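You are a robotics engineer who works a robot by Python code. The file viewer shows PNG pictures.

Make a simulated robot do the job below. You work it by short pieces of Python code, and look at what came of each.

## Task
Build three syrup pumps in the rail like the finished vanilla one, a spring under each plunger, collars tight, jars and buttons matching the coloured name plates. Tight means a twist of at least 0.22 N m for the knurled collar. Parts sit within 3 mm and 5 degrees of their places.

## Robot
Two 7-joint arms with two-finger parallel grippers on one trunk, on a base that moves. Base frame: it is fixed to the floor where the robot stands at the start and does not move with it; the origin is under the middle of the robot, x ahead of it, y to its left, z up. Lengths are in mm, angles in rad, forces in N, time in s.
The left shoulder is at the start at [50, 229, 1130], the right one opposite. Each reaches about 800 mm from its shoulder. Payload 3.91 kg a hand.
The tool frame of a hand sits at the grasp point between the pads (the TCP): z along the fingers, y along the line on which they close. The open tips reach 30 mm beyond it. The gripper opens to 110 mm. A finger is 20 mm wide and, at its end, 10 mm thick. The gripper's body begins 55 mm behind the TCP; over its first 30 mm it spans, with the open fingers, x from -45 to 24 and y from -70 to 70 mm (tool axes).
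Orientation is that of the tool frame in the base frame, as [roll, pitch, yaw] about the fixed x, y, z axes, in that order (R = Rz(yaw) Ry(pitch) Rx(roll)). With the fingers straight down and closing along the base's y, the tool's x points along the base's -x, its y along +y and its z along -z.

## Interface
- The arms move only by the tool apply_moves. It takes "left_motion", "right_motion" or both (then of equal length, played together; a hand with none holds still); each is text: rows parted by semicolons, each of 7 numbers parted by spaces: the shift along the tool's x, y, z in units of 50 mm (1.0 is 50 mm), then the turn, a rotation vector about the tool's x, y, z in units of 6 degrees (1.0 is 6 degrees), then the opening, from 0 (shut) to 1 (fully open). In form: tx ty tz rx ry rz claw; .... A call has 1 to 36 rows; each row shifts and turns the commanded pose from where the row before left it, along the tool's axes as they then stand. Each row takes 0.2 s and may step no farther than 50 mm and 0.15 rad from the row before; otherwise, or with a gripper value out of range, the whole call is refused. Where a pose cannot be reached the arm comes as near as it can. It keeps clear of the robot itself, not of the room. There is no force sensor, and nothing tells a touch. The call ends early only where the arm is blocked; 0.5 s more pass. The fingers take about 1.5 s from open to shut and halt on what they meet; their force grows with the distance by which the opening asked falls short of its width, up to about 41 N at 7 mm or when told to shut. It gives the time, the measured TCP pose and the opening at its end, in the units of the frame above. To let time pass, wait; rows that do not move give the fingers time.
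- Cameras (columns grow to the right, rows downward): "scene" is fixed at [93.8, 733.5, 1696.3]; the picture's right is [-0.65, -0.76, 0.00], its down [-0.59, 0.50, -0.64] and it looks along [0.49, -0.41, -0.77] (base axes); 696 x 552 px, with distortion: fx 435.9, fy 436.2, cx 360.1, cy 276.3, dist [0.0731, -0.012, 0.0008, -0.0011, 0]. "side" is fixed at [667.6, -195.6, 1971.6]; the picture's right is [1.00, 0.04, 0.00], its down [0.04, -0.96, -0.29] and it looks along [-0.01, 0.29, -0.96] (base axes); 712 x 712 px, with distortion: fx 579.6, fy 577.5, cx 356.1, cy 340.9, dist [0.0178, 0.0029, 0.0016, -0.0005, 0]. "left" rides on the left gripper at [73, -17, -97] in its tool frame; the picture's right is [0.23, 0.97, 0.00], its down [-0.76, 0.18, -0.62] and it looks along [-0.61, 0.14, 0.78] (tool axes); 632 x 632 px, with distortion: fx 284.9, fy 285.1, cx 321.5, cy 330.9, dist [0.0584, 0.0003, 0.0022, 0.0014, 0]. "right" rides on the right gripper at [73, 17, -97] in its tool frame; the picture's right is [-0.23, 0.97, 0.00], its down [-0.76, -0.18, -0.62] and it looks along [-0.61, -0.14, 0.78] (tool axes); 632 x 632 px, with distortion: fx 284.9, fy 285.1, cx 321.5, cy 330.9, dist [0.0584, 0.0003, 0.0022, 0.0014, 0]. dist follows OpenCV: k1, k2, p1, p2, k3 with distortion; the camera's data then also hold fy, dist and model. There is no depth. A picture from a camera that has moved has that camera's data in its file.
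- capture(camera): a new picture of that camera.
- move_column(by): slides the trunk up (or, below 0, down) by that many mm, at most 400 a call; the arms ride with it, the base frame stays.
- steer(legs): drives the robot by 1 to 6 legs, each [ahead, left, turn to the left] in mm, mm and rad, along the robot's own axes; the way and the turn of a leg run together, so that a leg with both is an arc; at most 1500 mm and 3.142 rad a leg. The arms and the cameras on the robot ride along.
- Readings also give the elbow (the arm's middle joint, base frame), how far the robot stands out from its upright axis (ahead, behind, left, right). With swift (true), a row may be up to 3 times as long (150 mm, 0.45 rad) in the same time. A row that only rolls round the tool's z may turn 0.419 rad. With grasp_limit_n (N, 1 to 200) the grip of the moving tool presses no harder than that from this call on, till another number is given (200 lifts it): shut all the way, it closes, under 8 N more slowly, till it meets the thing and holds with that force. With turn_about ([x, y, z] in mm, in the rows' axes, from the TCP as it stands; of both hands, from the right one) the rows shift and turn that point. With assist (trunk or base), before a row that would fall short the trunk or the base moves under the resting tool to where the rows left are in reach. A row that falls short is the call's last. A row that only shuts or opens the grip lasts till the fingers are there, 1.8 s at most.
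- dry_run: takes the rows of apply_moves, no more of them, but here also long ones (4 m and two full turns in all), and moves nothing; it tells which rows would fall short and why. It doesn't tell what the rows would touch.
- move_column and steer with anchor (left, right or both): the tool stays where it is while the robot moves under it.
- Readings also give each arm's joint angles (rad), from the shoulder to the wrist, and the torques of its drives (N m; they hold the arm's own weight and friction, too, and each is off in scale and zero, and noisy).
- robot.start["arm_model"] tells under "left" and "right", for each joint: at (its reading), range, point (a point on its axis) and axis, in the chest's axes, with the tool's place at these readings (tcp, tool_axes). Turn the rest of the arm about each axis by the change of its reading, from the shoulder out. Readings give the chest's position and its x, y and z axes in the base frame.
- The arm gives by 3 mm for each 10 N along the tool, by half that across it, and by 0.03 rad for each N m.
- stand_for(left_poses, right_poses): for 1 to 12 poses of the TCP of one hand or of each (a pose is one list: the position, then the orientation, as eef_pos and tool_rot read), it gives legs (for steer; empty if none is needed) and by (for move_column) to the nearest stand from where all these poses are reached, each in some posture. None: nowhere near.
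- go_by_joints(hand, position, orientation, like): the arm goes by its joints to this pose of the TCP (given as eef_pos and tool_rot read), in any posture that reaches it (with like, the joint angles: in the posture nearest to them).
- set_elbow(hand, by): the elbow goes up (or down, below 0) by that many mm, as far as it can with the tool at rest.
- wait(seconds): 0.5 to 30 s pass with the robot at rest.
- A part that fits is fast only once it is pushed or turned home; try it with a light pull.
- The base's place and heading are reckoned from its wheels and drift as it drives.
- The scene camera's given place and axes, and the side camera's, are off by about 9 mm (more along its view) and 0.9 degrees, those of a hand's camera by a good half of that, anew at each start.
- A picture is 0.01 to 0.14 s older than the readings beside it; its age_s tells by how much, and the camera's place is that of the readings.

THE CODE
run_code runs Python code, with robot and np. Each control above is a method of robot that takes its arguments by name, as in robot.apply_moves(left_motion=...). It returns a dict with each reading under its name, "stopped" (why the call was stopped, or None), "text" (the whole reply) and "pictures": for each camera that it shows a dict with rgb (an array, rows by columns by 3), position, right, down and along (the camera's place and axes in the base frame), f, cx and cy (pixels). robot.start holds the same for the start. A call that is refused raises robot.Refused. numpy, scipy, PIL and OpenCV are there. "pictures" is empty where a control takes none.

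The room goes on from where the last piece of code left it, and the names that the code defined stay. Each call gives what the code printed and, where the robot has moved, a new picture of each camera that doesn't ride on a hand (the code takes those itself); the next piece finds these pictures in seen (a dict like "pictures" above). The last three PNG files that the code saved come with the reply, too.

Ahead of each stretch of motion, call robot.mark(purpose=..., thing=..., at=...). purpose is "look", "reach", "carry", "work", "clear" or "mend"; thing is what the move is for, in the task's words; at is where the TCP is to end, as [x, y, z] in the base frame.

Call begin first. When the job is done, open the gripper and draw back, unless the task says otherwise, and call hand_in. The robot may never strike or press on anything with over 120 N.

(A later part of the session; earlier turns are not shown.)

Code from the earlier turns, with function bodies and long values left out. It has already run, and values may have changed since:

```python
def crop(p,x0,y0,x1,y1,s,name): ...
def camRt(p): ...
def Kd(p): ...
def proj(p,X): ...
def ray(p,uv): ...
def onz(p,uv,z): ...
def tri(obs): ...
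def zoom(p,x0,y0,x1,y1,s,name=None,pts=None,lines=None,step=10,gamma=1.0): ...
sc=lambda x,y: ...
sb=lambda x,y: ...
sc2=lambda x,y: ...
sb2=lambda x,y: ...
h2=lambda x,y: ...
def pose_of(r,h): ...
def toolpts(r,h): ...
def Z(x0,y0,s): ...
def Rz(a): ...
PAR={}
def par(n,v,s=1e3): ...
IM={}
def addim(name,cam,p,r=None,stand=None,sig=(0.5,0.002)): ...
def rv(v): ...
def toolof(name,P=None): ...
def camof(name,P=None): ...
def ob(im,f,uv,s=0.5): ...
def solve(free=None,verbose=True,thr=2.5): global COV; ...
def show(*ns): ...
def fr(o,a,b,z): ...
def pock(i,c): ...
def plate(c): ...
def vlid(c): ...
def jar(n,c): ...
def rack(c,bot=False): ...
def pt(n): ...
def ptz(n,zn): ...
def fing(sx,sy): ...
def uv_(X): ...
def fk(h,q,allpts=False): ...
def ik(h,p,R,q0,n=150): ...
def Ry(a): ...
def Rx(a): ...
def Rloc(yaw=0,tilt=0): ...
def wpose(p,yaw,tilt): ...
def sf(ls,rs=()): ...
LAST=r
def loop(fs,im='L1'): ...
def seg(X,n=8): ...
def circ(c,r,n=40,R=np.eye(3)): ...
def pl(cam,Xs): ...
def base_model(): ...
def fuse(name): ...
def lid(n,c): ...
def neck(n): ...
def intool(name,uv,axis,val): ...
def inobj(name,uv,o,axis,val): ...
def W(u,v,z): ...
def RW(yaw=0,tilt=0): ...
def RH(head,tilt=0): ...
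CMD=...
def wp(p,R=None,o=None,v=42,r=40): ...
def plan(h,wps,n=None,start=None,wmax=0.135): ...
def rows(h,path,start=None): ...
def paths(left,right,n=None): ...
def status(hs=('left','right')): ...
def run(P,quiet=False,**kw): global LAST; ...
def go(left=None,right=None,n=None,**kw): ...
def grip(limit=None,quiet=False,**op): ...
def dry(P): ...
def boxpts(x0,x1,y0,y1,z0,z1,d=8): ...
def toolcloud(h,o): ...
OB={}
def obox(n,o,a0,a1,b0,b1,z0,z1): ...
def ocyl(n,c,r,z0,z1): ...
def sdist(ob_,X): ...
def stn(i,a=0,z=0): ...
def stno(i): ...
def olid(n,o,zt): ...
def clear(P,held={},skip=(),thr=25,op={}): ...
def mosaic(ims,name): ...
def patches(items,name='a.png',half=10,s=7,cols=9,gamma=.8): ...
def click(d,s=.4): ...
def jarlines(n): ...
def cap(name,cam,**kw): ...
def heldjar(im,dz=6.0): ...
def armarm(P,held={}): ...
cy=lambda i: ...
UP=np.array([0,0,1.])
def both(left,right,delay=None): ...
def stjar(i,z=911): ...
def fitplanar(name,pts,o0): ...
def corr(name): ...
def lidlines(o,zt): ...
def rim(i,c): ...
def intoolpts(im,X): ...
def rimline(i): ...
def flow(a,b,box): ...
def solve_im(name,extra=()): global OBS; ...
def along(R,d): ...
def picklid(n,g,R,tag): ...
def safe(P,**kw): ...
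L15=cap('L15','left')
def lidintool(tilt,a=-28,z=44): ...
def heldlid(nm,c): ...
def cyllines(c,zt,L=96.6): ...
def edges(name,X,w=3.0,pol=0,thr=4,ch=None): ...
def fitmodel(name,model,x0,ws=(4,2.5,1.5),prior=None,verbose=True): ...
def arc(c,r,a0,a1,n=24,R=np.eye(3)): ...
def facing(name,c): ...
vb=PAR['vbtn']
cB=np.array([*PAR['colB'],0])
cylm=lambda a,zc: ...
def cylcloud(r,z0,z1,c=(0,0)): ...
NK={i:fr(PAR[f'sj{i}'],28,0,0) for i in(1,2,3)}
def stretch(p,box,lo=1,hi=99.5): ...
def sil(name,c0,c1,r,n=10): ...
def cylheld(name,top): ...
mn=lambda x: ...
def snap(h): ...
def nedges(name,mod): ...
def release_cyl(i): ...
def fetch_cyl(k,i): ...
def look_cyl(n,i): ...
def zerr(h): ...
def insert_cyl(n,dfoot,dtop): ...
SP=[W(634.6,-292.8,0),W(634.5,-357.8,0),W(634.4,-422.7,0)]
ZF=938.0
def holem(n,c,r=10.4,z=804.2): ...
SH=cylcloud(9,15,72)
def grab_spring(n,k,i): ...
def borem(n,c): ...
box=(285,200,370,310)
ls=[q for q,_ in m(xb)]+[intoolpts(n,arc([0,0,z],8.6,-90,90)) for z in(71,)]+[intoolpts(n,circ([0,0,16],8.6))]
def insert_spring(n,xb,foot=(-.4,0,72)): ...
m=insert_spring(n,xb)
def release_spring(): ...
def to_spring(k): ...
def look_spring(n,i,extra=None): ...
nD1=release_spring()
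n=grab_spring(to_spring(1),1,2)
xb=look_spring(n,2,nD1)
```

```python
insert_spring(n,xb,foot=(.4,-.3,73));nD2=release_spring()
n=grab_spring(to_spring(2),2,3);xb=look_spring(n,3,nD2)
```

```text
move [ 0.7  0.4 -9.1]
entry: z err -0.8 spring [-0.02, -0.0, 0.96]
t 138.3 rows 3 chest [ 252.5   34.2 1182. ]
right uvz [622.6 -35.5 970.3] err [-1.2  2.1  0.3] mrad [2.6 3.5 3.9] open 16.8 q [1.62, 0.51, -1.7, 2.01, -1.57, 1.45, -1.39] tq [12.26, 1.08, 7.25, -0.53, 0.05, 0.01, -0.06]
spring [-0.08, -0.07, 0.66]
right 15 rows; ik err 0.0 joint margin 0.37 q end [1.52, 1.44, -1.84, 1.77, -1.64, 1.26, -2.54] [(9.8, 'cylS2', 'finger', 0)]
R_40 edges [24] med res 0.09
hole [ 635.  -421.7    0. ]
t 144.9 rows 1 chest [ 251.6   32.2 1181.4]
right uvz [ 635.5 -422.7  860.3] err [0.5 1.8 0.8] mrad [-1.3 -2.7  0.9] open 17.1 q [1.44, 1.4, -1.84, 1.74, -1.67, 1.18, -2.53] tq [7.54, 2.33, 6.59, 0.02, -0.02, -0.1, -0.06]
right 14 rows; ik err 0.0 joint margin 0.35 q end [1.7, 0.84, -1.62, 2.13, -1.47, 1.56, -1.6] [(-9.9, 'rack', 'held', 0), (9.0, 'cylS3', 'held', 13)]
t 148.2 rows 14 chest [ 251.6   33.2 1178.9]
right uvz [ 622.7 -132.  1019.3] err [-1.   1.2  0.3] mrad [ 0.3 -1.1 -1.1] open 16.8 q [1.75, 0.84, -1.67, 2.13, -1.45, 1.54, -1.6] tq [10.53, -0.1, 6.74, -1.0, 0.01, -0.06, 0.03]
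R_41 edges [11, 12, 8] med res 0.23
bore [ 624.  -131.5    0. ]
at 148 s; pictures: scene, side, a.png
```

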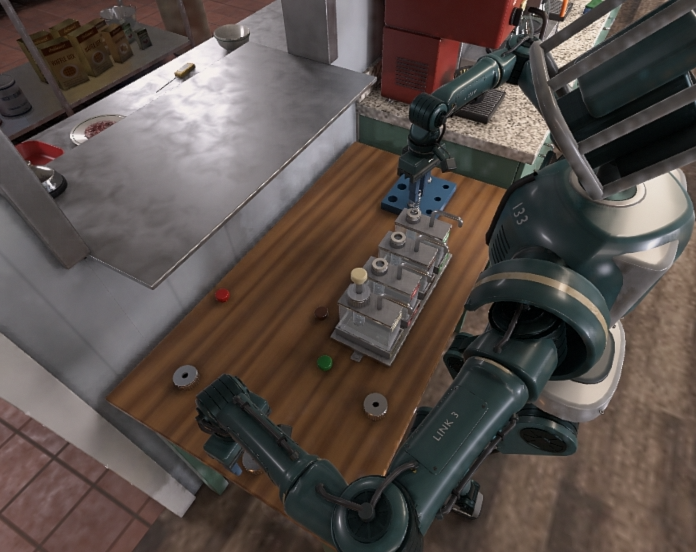

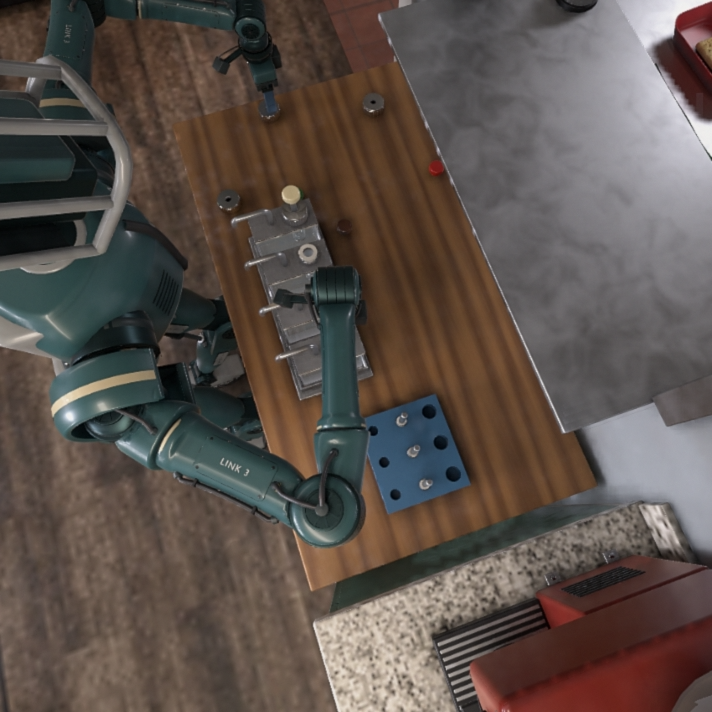

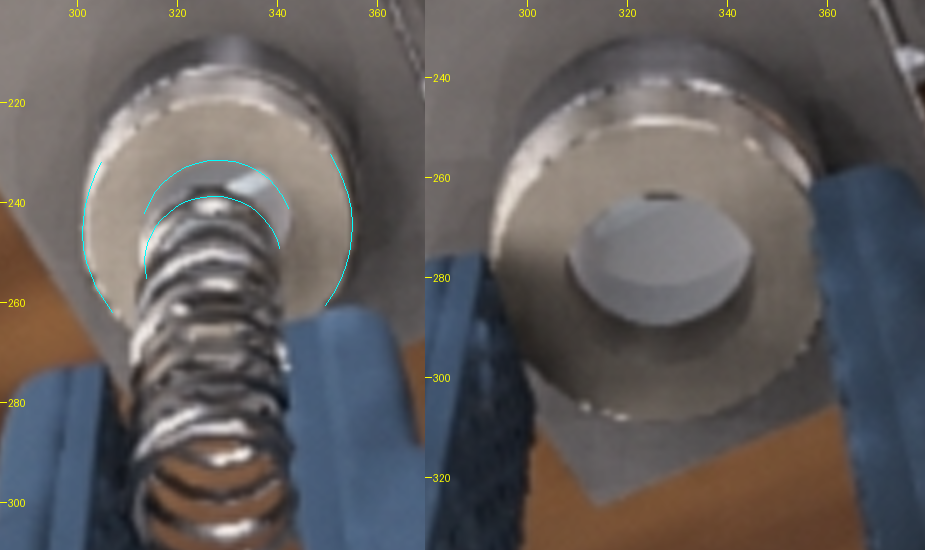

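```python
insert_spring(n,xb,foot=(.4,-.5,73));nD3=release_spring()
PL=[W(694.6,-292.8,0),W(694.6,-357.6,0),W(694.6,-422.4,0)]
def to_plunger(k,up=40):
    p0=CMD['right'][0]
    P=paths(None,[wp(p0+up*UP,r=30),wp(PL[k]+W(0,40,max(1005,p0[2]+up-20)),o=32,r=70),wp(PL[k]+W(0,-1.3,930),v=30)]);clear(P,thr=15)
    robot.mark(purpose="reach",thing="plunger",at=(PL[k]+890*UP).tolist());safe(P);return snap('right')
n=to_plunger(0)
ls=[circ(PL[0]+804.2*UP,10.4),circ(PL[0]+883*UP,4.5)]
box=(295,185,360,295)
mosaic([zoom(IM[n]['p'],*box,7,step=20),zoom(IM[n]['p'],*box,7,step=20,lines=pl(camof(n),ls)),zoom(IM[nD3]['p'],280,225,380,335,3,step=20)],'a.png')
```

```text
move [ 1.5  0.6 -8.3]
entry: z err -0.8 spring [-0.02, 0.01, 0.98]
t 150.4 rows 3 chest [ 251.5   33.3 1178.9]
right uvz [ 624.9 -131.3  970.4] err [-0.4  1.3  0.4] mrad [-0.8 -0.8 -0.1] open 16.8 q [1.65, 0.83, -1.73, 2.13, -1.58, 1.46, -1.59] tq [11.07, 0.34, 6.52, -0.4, -0.1, -0.14, -0.04]
spring [0.0, -0.02, 0.8]
right 9 rows; ik err 0.0 joint margin 0.39 q end [1.58, 1.11, -1.77, 1.8, -1.61, 1.39, -2.19] [(9.6, 'cylS3', 'finger', 0)]
t 153.3 rows 9 chest [ 251.5   33.3 1179.3]
right uvz [ 693.6 -293.9  929. ] err [-1.   0.2 -1. ] mrad [-0.3  1.1 -0.1] open 31.7 q [1.56, 1.11, -1.75, 1.81, -1.62, 1.39, -2.19] tq [10.35, 0.5, 6.96, -0.26, -0.08, -0.09, 0.06]
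at 153 s; pictures: scene, side, a.png
```

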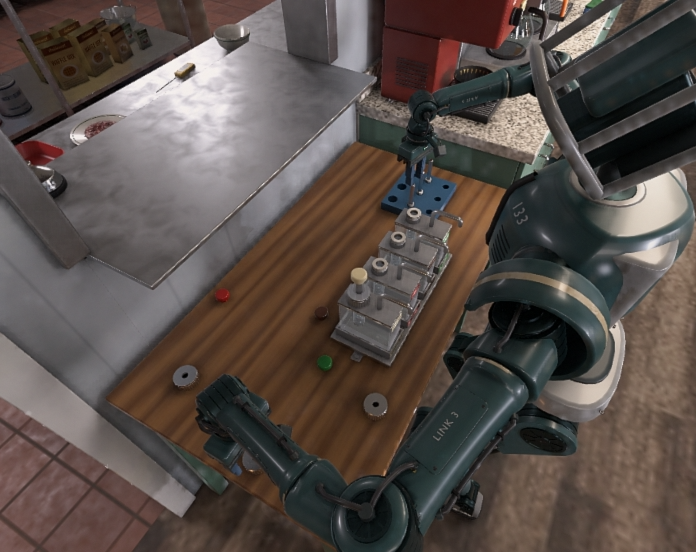

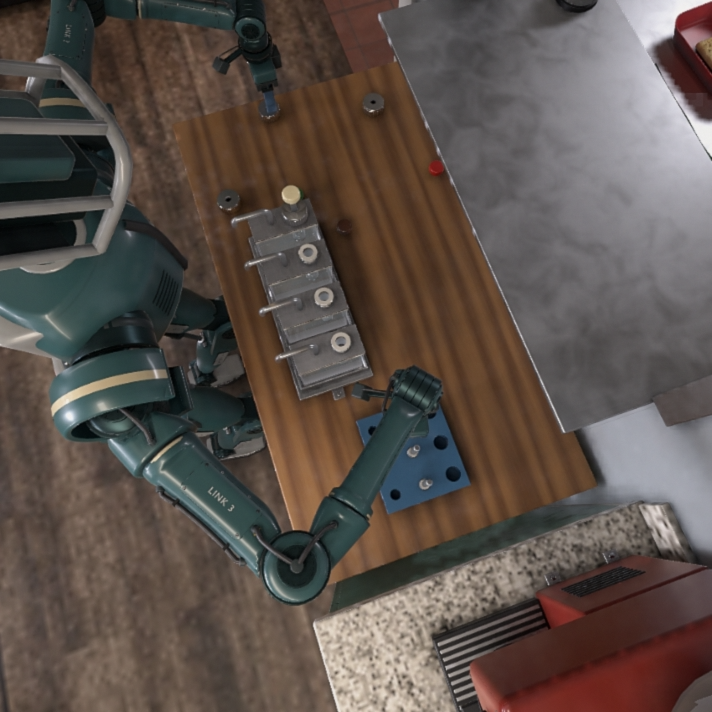

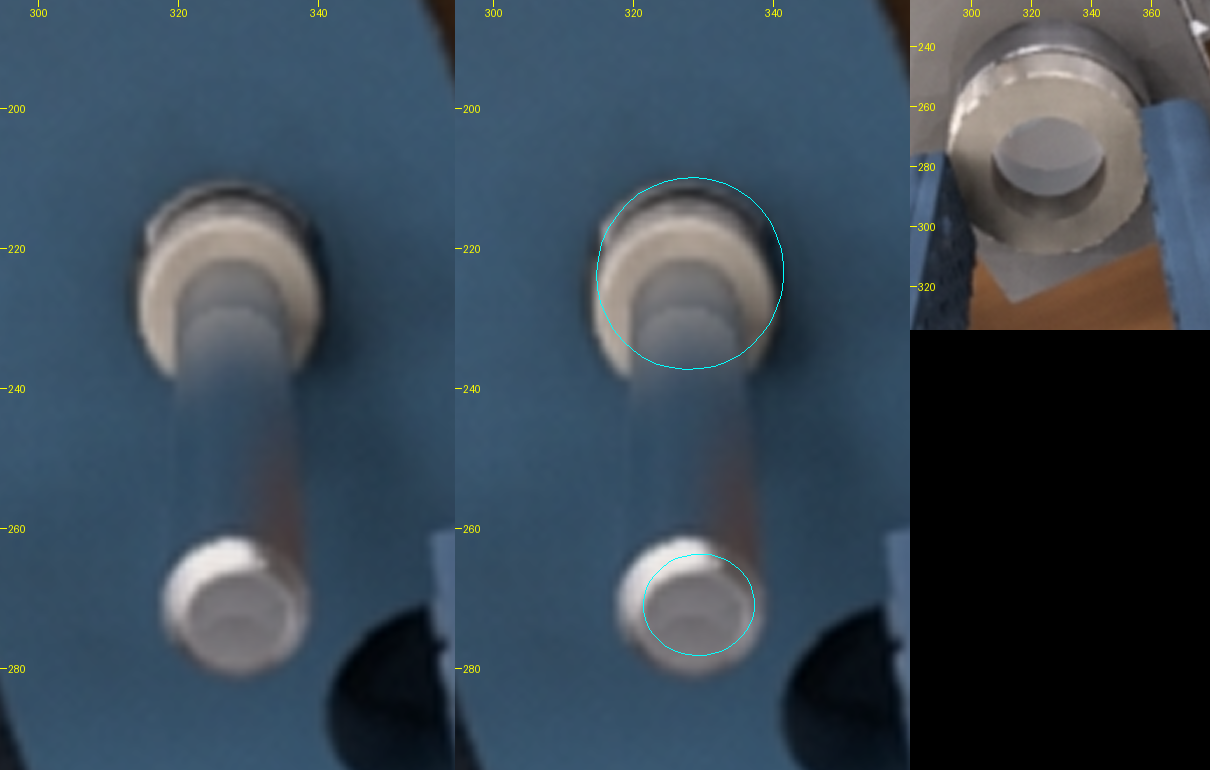

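```python
PH=np.vstack([cylcloud(6,4,76),cylcloud(10,76,101)])
def grab_plunger(n,k,i):
    a=facing(n,PL[k]);m=lambda x:[(arc([x[0],x[1],x[2]],x[3],a+45,a+130,14),-1),(arc([x[0],x[1],x[2]],x[3],a-130,a-45,14),-1),(arc([x[0],x[1],804.2],10.6,a-70,a+70,14),1)]
    x=fitmodel(n,m,[*(PL[k][:2]+W(0,-.5,0)[:2]),811,9.6],ws=(3,2),prior=[5,5,3,.3]);print('piston',uv_(x[:3]),x[3].round(2));assert min(nedges(n,m(x))[:2])>8
    cc=corr(n);cc[2]=0
    go(right=[wp(np.r_[x[:2],887.5]+cc,o=26,v=18)],quiet=True);grip(20,right=0);assert 10<LAST['right_opening']<13;OB.pop(f'pl{k}')
    p0=CMD['right'][0];t=NK[i]+W(-.5,-1.2,0)
    P=paths(None,[wp(p0+22*UP,v=14,r=0),wp(p0+W(0,25,175),r=70),wp(t+W(0,-40,1068),r=30),wp(t+1060*UP,r=10,v=25),wp(t+(ZF+100+8)*UP,v=15)]);clear(P,held={'right':PH},op={'right':12},thr=15)
    robot.mark(purpose="carry",thing="plunger for the %s pump"%['','cherry','chocolate','lime'][i],at=(NK[i]+995*UP).tolist());safe(P)
    return snap('right')
n=grab_plunger(n,0,1)
m=borem(n,NK[1]);xb=fitmodel(n,m,NK[1][:2]+W(-1,0,0)[:2],ws=(3,2));print('bore',uv_([*xb,0]))
box=(298,195,358,275)
ls=[q for q,_ in m(xb)]+[intoolpts(n,arc([0,0,100],9.6,-90,90)),intoolpts(n,arc([0,0,76],9.6,-140,140))]
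mosaic([zoom(IM[n]['p'],*box,9,step=10),zoom(IM[n]['p'],*box,9,step=10,lines=pl(camof(n),ls))],'a.png')
```

```text
R_45 edges [14, 14, 7] med res 0.12
piston [ 695.3 -294.1  810.9] 9.84
t 155.8 rows 1 chest [ 251.8   33.3 1177.7]
right uvz [ 695.3 -292.4  888.3] err [-0.8  2.1  0.8] mrad [-0.3  1.1 -2.1] open 11.0 q [1.52, 1.08, -1.83, 1.76, -1.65, 1.28, -2.19] tq [11.18, 1.11, 6.99, -0.25, 0.0, 0.05, -0.03]
right 16 rows; ik err 0.0 joint margin 0.36 q end [1.81, 0.2, -1.63, 1.78, -1.34, 1.51, -1.32] [(-11.0, 'rack', 'held', 0), (7.0, 'cylS1', 'held', 15), (14.0, 'table', 'held', 0)]
t 159.4 rows 16 chest [ 252.6   34.6 1179.4]
right uvz [ 622.6   59.4 1046.9] err [-0.7  0.6  0.9] mrad [-0.8 -0.8 -2.1] open 10.9 q [1.8, 0.2, -1.62, 1.78, -1.35, 1.52, -1.32] tq [12.44, 1.49, 6.97, -1.07, -0.04, -0.08, -0.04]
R_46 edges [11, 12, 8] med res 0.25
bore [621.2  60.1   0. ]
at 159 s; pictures: scene, side, a.png
```

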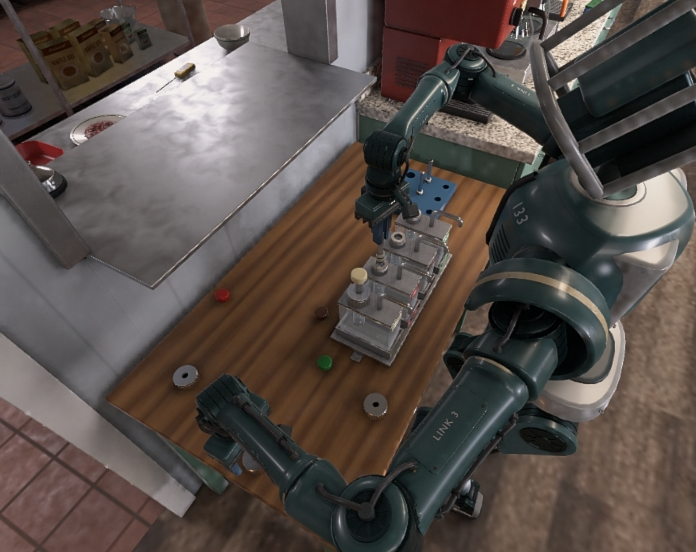

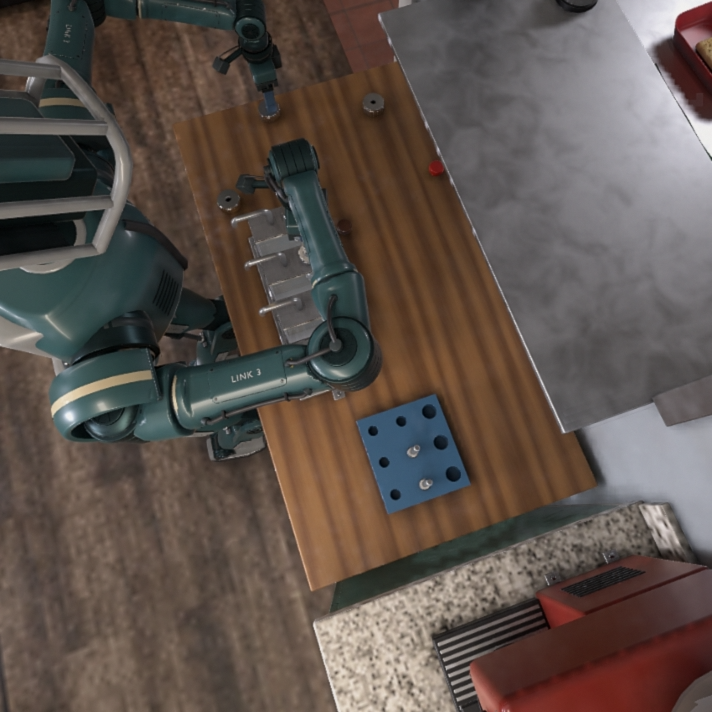

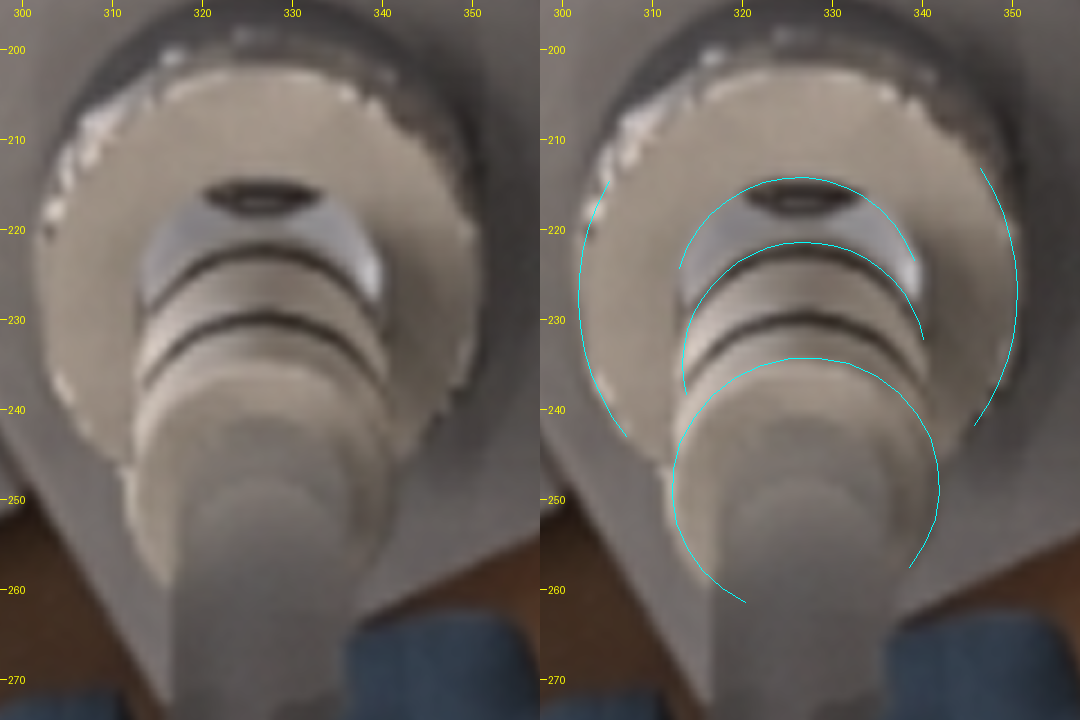

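```python
def enter_plunger(n,xb,foot):
    d=np.r_[xb,ZF]-intoolpts(n,foot);print('move',uv_(d));p0=CMD['right'][0].copy();e0=zerr('right');dd=d*[1,1,0]
    go(right=[wp(p0+dd+(d[2]+4.5)*UP,v=4,r=0),wp(p0+dd+(d[2]-7)*UP,v=3)])
    m=snap('right');f=flow(n,m,(314,226,340,250));print('entry: z err',round(zerr('right')-e0,1),'piston',f);return m,zerr('right')-e0,f
m,e,f=enter_plunger(n,xb,(0,-.35,100))
zoom(IM[m]['p'],*box,7,'a.png',step=10)
```

```text
move [-1.5  0.6 -9. ]
t 160.9 rows 6 chest [ 252.6   34.7 1179.4]
right uvz [ 622.5   61.  1030.5] err [0.7 1.5 0.5] mrad [-0.8 -0.8 -2.1] open 10.9 q [1.77, 0.2, -1.65, 1.79, -1.39, 1.49, -1.31] tq [12.51, 0.47, 7.26, -1.33, -0.04, -0.15, 0.04]
entry: z err -0.4 piston [0.05, -0.03, 0.88]
at 161 s; pictures: scene, side, a.png
```

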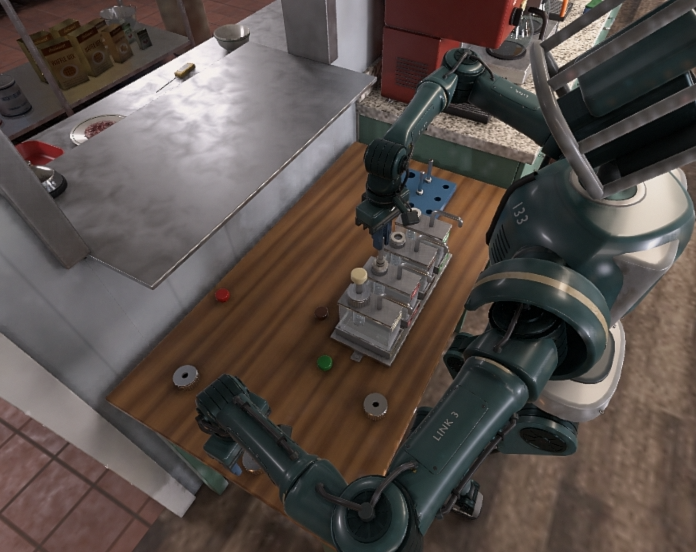

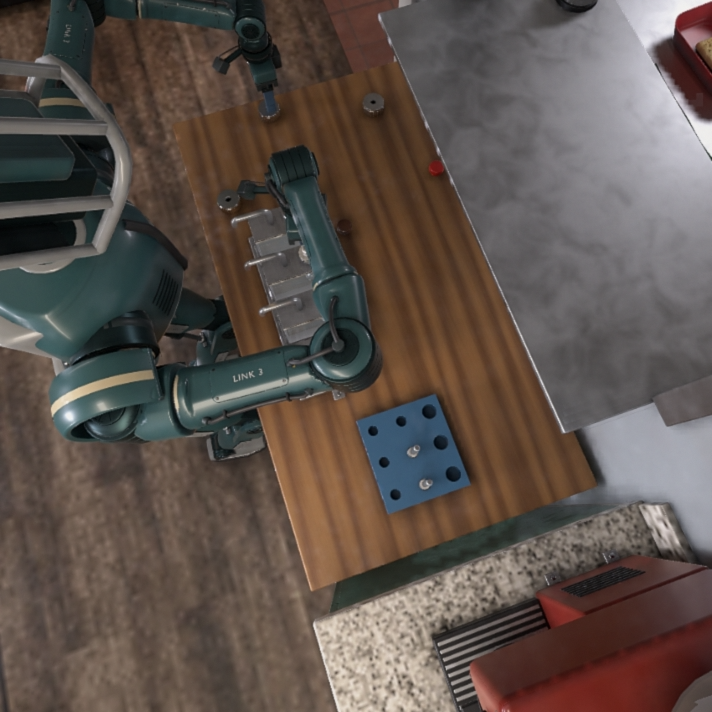

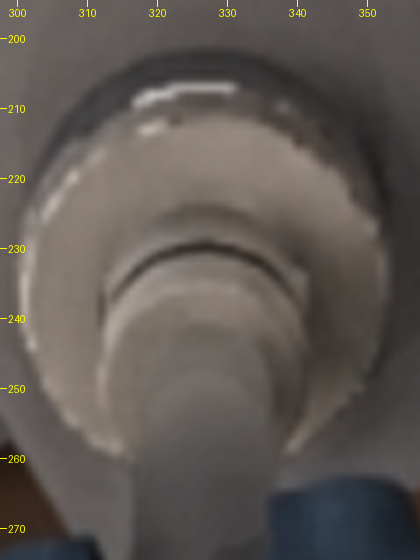

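```python
p0=CMD['right'][0].copy();p0[2]=993
go(right=[wp(p0,v=12)]);m1=snap('right')
p0[2]=985
go(right=[wp(p0,v=4)]);m2=snap('right')
print(flow(m1,m2,(316,290,338,320)))
mosaic([zoom(IM[k]['p'],280,205,380,340,5,step=20) for k in(m1,m2)],'a.png')
```

```text
t 162.1 rows 4 chest [ 252.5   34.6 1179.5]
right uvz [622.5  61.1 993.4] err [0.7 1.6 0.4] mrad [ 1.8  0.6 -2.1] open 10.9 q [1.71, 0.19, -1.7, 1.8, -1.46, 1.44, -1.3] tq [12.51, 0.59, 6.59, -1.09, 0.13, 0.01, 0.03]
t 162.9 rows 3 chest [ 250.9   32.5 1180.5]
right uvz [621.6  62.2 993.5] err [-0.2  2.7  8.5] mrad [ 3.9 -3.1 -1.1] open 11.0 q [1.71, 0.19, -1.7, 1.8, -1.46, 1.44, -1.3] tq [7.47, -0.13, 2.41, -0.97, -0.17, -0.31, 0.01]
[0.02, 0.0, 0.99]
at 163 s; pictures: scene, side, a.png
```

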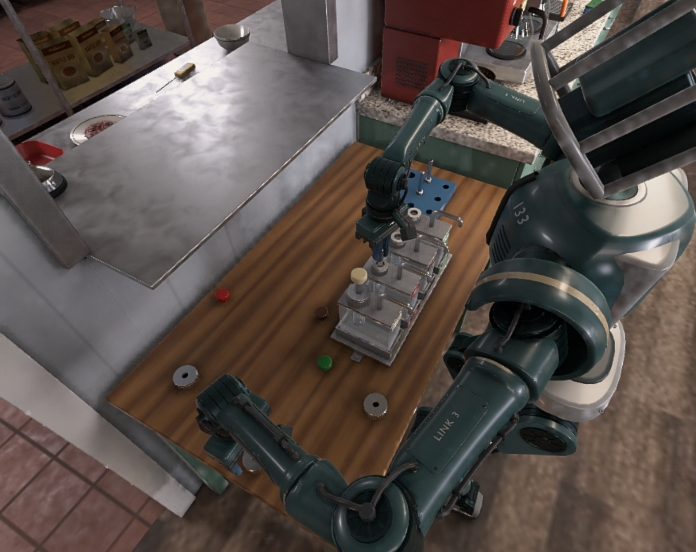

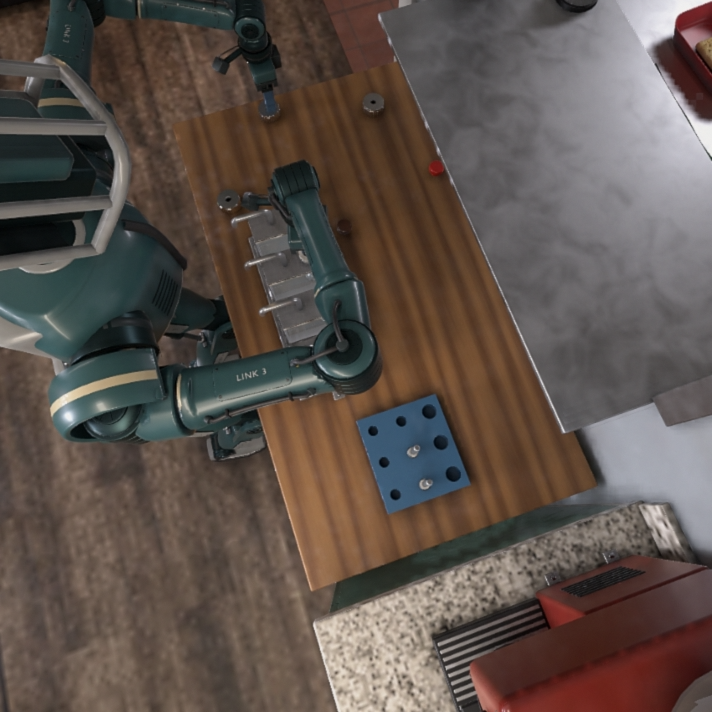

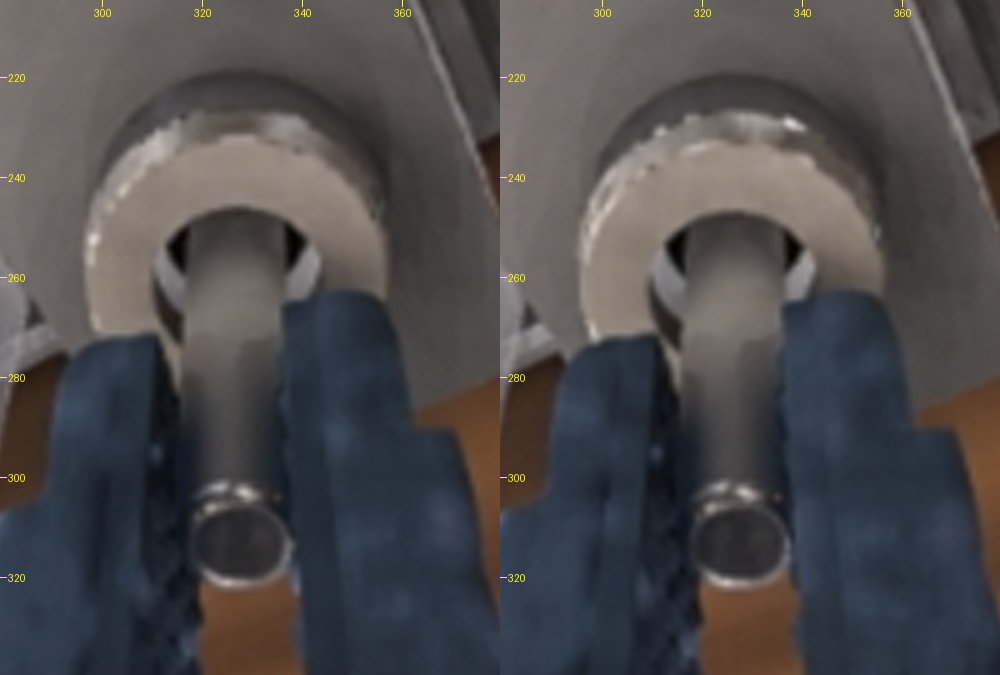

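```python
def ticks(c,zs,r=13.4,n=None,a=None): 
    a=facing(n,c);return [arc([c[0],c[1],z],r,a-35,a+35,8) for z in zs]
zs=[820,840,860,880,900]
A=zoom(IM[m2]['p'],60,60,632,400,2,step=20,gamma=.75,lines=pl(camof(m2),ticks(vb,zs,n=m2)+ticks(NK[2],zs,n=m2)))
A.save('a.png')
b=(460,250,600,370)
zoom(stretch(L15,b),*b,7,'b.png',step=20,lines=pl(camof('L15'),ticks(vb,zs,n='L15',r=9)))
```

```text
at 163 s; pictures: a.png, b.png
```

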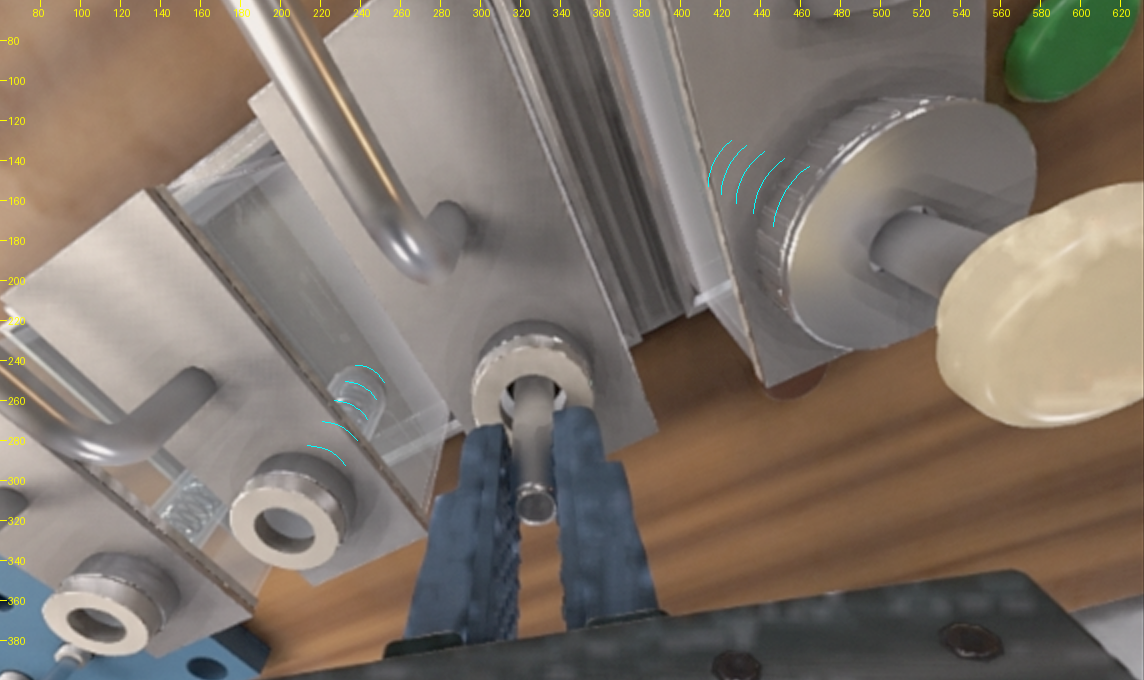

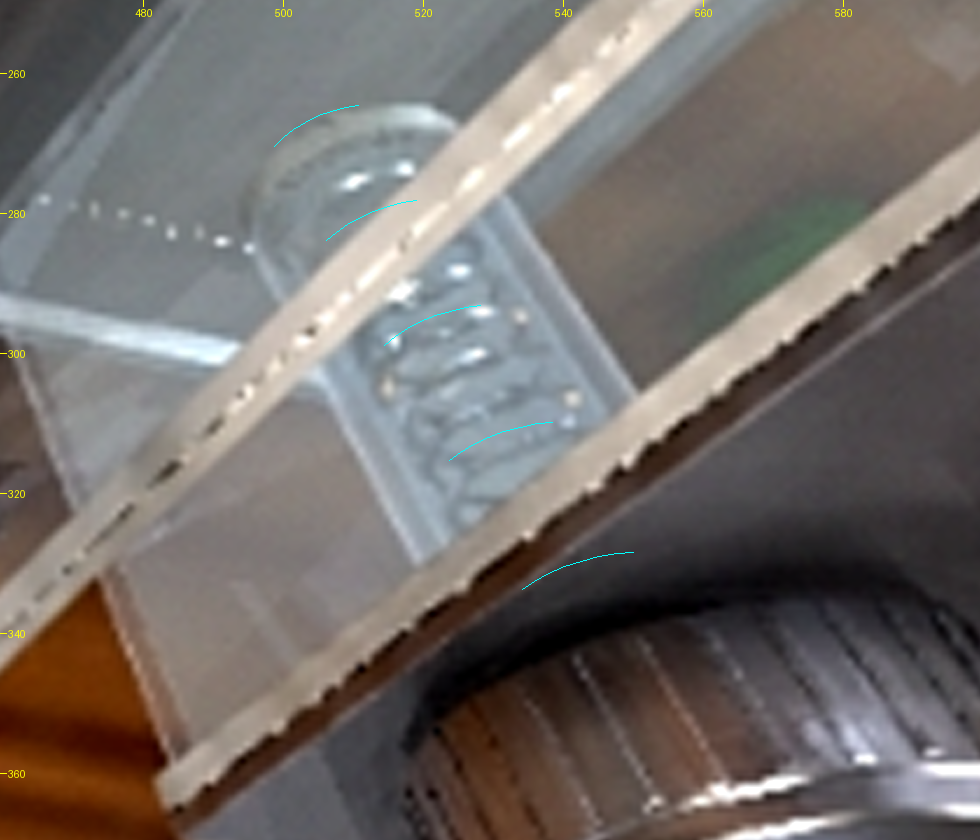

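```python
def release_plunger(i):
    p0=CMD['right'][0].copy();p0[2]=993.3
    robot.mark(purpose="clear",thing="plunger",at=(p0+55*UP).tolist())
    if abs(CMD['right'][0][2]-p0[2])>2.5: go(right=[wp(p0,v=10)],quiet=True)
    grip(right=30,quiet=True);ocyl(f'rod{i}',NK[i],7,938,990);return snap('right')
def look_plunger(n,i,extra=None):
    m=borem(n,NK[i]);xb=fitmodel(n,m,NK[i][:2]+W(-.7,0,0)[:2],ws=(3,2));print('bore',uv_([*xb,0]))
    pm=lambda x:[(intoolpts(n,arc([x[0],x[1],100],9.6,-60,40,14)),1),(intoolpts(n,arc([x[0],x[1],80],9.75,-112,-92,5)),0),(intoolpts(n,arc([x[0],x[1],80],9.75,65,85,5)),0)]
    xf=fitmodel(n,pm,[0,-.3],ws=(2,1.5));print('foot',xf)
    box=(298,195,358,275);ls=[q for q,_ in m(xb)+pm(xf)]
    mosaic([zoom(IM[n]['p'],*box,7,step=10,lines=pl(camof(n),ls))]+([zoom(IM[extra]['p'],280,205,380,340,4,step=20)] if extra else []),'a.png');return xb,(xf[0],xf[1],100)
_=look_plunger(n,1)
nP1=release_plunger(1)
n=grab_plunger(to_plunger(1,60),1,2);xb,ft=look_plunger(n,2,nP1)
```

```text
R_46 edges [11, 12, 8] med res 0.23
bore [621.2  60.1   0. ]
R_46 edges [12, 3, 4] med res 0.14
foot [ 0.2 -0.4]
right 16 rows; ik err 0.0 joint margin 0.4 q end [1.59, 1.22, -1.79, 1.71, -1.59, 1.38, -2.39] [(6.8, 'rod1', 'finger', 1)]
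t 167.9 rows 16 chest [ 252.4   34.  1183.3]
right uvz [ 694.1 -357.6  929.7] err [-0.5  1.3 -0.3] mrad [-1.   2.3  0.9] open 31.2 q [1.57, 1.21, -1.77, 1.71, -1.6, 1.38, -2.38] tq [9.87, -0.23, 7.14, -0.56, -0.06, -0.03, 0.0]
R_51 edges [14, 14, 11] med res 0.15
piston [ 694.8 -357.8  811.5] 9.79
t 170.3 rows 1 chest [ 252.5   34.  1183.3]
right uvz [ 694.8 -357.4  888.5] err [-0.5  1.9  1. ] mrad [ 0.1  2.  -1.1] open 10.9 q [1.48, 1.19, -1.79, 1.68, -1.64, 1.28, -2.39] tq [11.23, 1.65, 6.99, -0.24, -0.02, 0.04, 0.0]
right 15 rows; ik err 0.0 joint margin 0.32 q end [1.77, 0.52, -1.61, 2.0, -1.39, 1.55, -1.41] [(-10.9, 'rack', 'held', 0), (7.0, 'cylS2', 'held', 14), (14.1, 'table', 'held', 0)]
t 173.7 rows 15 chest [ 251.5   33.9 1181.1]
right uvz [ 622.   -37.1 1046.4] err [-0.9  0.6  0.4] mrad [ 0.1  2.  -1.1] open 10.9 q [1.81, 0.51, -1.64, 2.0, -1.36, 1.53, -1.41] tq [12.24, 0.86, 7.05, -1.44, -0.06, -0.15, -0.03]
R_52 edges [12, 12, 7] med res 0.14
bore [621.7 -36.9   0. ]
R_52 edges [12, 4, 4] med res 0.24
foot [-1.3 -0.4]
at 174 s; pictures: scene, side, a.png
```

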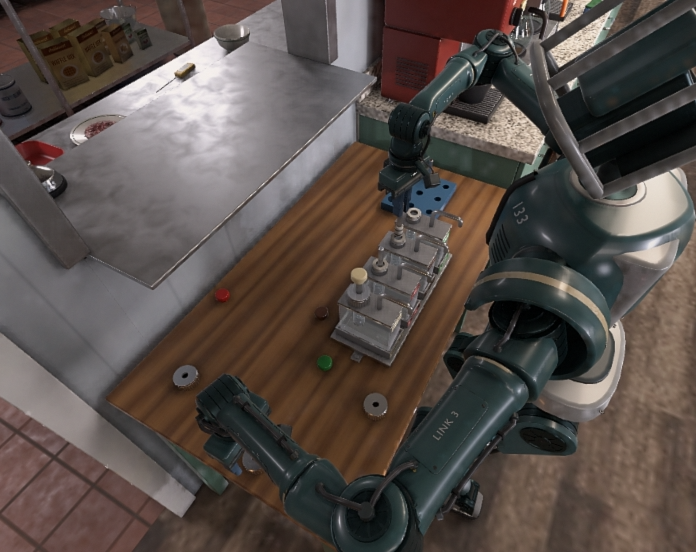

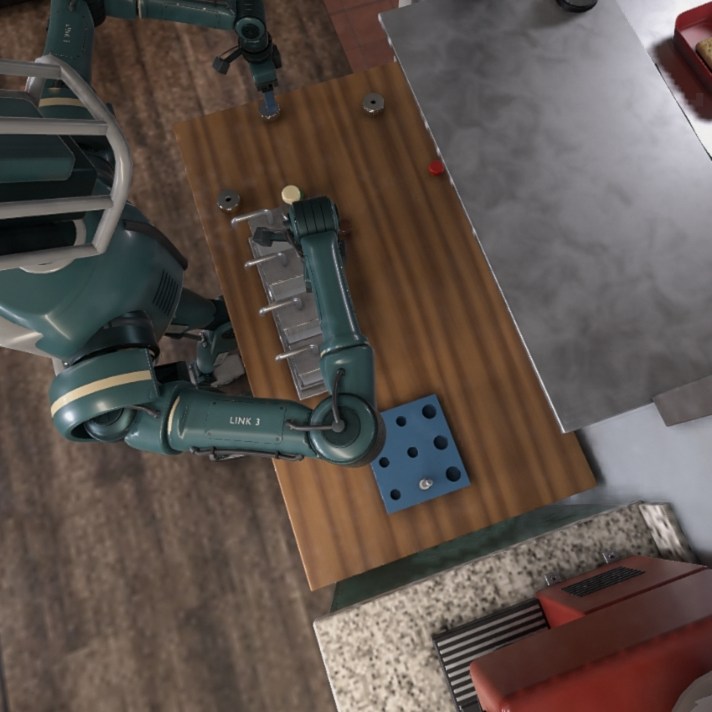

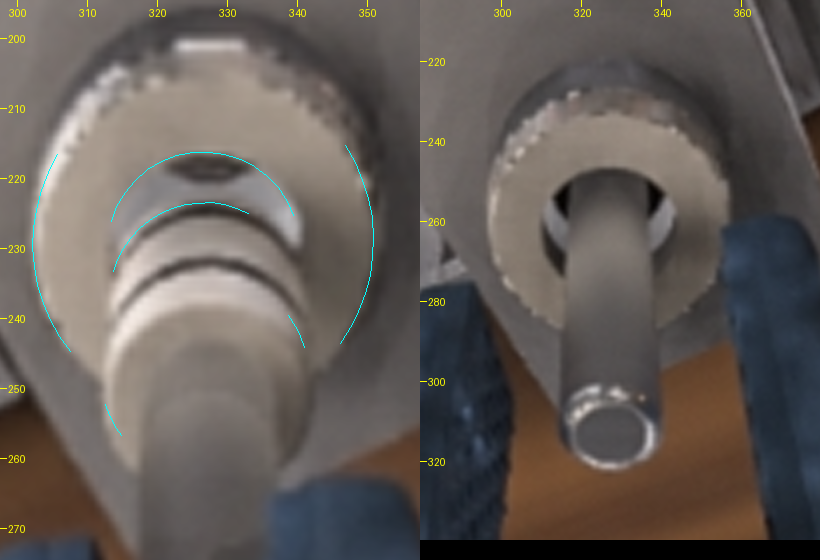

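```python
def seat_plunger(n,xb,ft):
    m,e,f=enter_plunger(n,xb,(ft[0]-.2,ft[1],100));assert e<1.8 and abs(f[1])<1
    p0=CMD['right'][0].copy();p0[2]=991.3
    go(right=[wp(p0+6*UP,v=14,r=0),wp(p0,v=4)]);assert 991.8<LAST['right_eef_pos'][2]<996
seat_plunger(n,xb,ft);nP2=release_plunger(2)
n=grab_plunger(to_plunger(2,60),2,3);xb,ft=look_plunger(n,3,nP2)
```

```text
move [-1.8  0.8 -8.6]
t 175.1 rows 5 chest [ 251.5   33.9 1181.1]
right uvz [ 619.5  -35.2 1030.7] err [-1.6  1.8  0.3] mrad [ 0.1  2.  -1.1] open 10.9 q [1.78, 0.51, -1.66, 2.01, -1.4, 1.5, -1.4] tq [11.89, -0.06, 7.29, -1.96, 0.1, 0.01, -0.07]
entry: z err -0.1 piston [-0.06, 0.28, 0.83]
t 176.4 rows 5 chest [ 251.4   34.  1181.2]
right uvz [620.7 -34.7 993.3] err [-0.5  2.2  2. ] mrad [ 0.1  2.  -1.1] open 10.9 q [1.71, 0.51, -1.71, 2.02, -1.49, 1.45, -1.38] tq [10.89, 0.07, 6.41, -1.16, -0.01, -0.07, -0.01]
right 15 rows; ik err 0.0 joint margin 0.38 q end [1.6, 1.28, -1.8, 1.57, -1.56, 1.37, -2.6] [(6.1, 'rod2', 'finger', 1)]
t 180.6 rows 15 chest [ 252.5   33.4 1182.8]
right uvz [ 691.8 -422.1  930.4] err [-2.8  1.6  0.4] mrad [ 2.8  0.3 -2.1] open 32.0 q [1.58, 1.29, -1.78, 1.58, -1.57, 1.37, -2.58] tq [9.73, 0.64, 7.22, -0.09, -0.08, 0.05, 0.06]
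R_55 edges [14, 14, 9] med res 0.17
piston [ 694.  -422.6  811.9] 9.82
t 182.9 rows 1 chest [ 252.5   33.4 1182.8]
right uvz [ 694.6 -421.2  887.4] err [-2.2  3.1 -0.1] mrad [ 2.3  2.5 -3.1] open 11.0 q [1.49, 1.25, -1.8, 1.54, -1.58, 1.26, -2.59] tq [10.04, 1.47, 6.89, -0.43, -0.03, 0.01, 0.04]
right 15 rows; ik err 0.0 joint margin 0.3 q end [1.78, 0.84, -1.63, 2.12, -1.4, 1.58, -1.6] [(-11.2, 'rack', 'held', 0), (7.0, 'cylS3', 'held', 14), (13.8, 'table', 'held', 0)]
t 186.3 rows 15 chest [ 252.7   32.5 1178.6]
right uvz [ 622.  -131.8 1048.5] err [-1.6  1.1  2.5] mrad [ 2.3  2.5 -3.1] open 10.9 q [1.83, 0.83, -1.66, 2.12, -1.37, 1.57, -1.6] tq [10.51, -0.53, 6.55, -1.24, -0.08, -0.14, 0.05]
R_56 edges [12, 12, 11] med res 0.25
bore [ 623.8 -131.9    0. ]
R_56 edges [11, 2, 5] med res 0.07
foot [-0.4 -0.4]
at 186 s; pictures: scene, side, a.png
```

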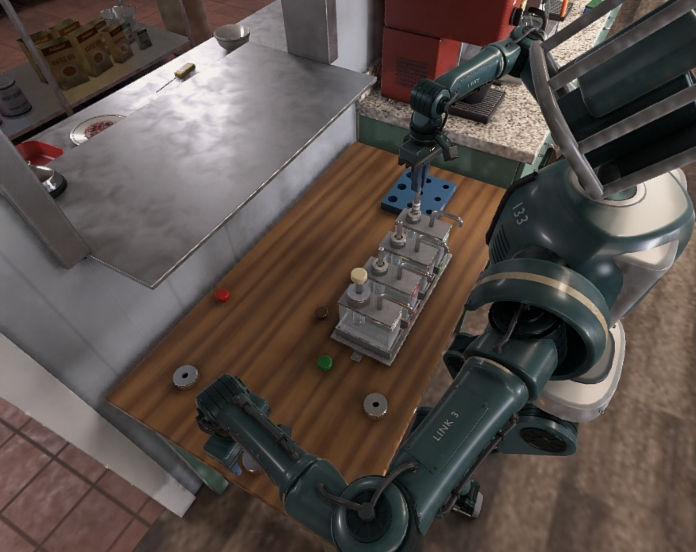

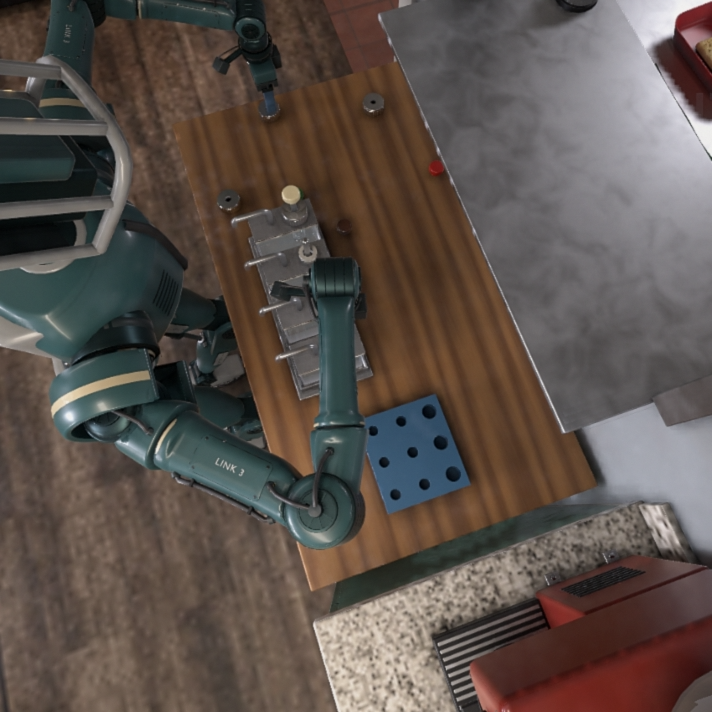

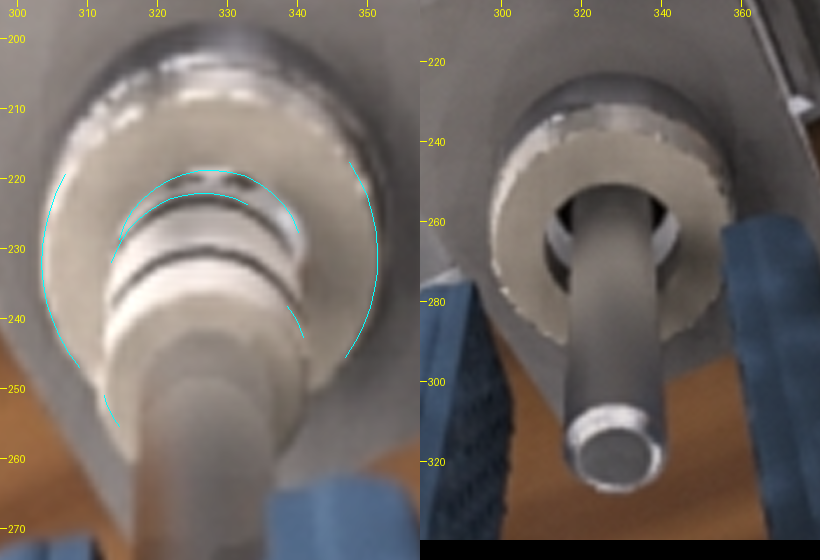

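```python
seat_plunger(n,xb,ft);nP3=release_plunger(3)
ZC=PAR['zcol'][0]
def colm(n,c,zc=None):
    zc=ZC if zc is None else zc;a=facing(n,c)
    return lambda x:[(arc([x[0],x[1],zc],24.8,a+110,a+250,20),0),(circ([x[0],x[1],zc],6.7,24),0)]
nL=snap('left');m=colm(nL,cB);x=fitmodel(nL,m,cB[:2]);print('collar',uv_([*x,0]),'model',uv_(cB),nedges(nL,m(x)),'corr',uv_(corr(nL)))
box=(260,190,390,310);zoom(IM[nL]['p'],*box,5,'a.png',step=20,lines=pl(camof(nL),[q for q,_ in m(x)]))
cc=corr(nL);cc[2]=1.3
p0=CMD['right'][0]
P=both([wp(np.r_[x,ZC+18]+cc,o=66,v=18)],[wp(p0+60*UP,r=30),wp(W(640,-390,1050),o=60)]);clear(P,thr=12)
```

```text
move [  1.5   0.  -10.4]
t 187.7 rows 6 chest [ 252.7   32.6 1178.6]
right uvz [ 624.6 -131.3 1029.3] err [-0.5  1.6  0.7] mrad [ 2.3  2.5 -3.1] open 10.9 q [1.79, 0.83, -1.68, 2.12, -1.42, 1.54, -1.6] tq [10.99, -0.09, 6.71, -1.43, -0.05, -0.06, 0.0]
entry: z err -1.8 piston [0.08, 0.15, 0.82]
t 189.0 rows 5 chest [ 252.3   33.4 1180.8]
right uvz [ 623.9 -130.5  995. ] err [-1.2  2.3  3.7] mrad [ 0.6 -0.2 -2.1] open 10.9 q [1.73, 0.83, -1.74, 2.13, -1.51, 1.47, -1.59] tq [9.47, -0.56, 5.36, -1.64, -0.2, -0.16, 0.03]
L_59 edges [20, 16] med res 0.33
collar [658.4 512.4   0. ] model [658.3 512.4   0. ] [20, 16] corr [-0.8 -0.1  0.5]
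left 10 rows; ik err 0.0 joint margin 0.77 q end [1.1, 1.33, -1.54, 1.54, 1.46, -1.14, 0.24] [(7.5, 'colB', 'finger', 9)]
right 10 rows; ik err 0.0 joint margin 0.3 q end [1.86, 1.42, -1.7, 1.87, -1.48, 1.71, -2.43] [(6.3, 'rod3', 'finger', 1)]
at 190 s; pictures: scene, side, a.png
```

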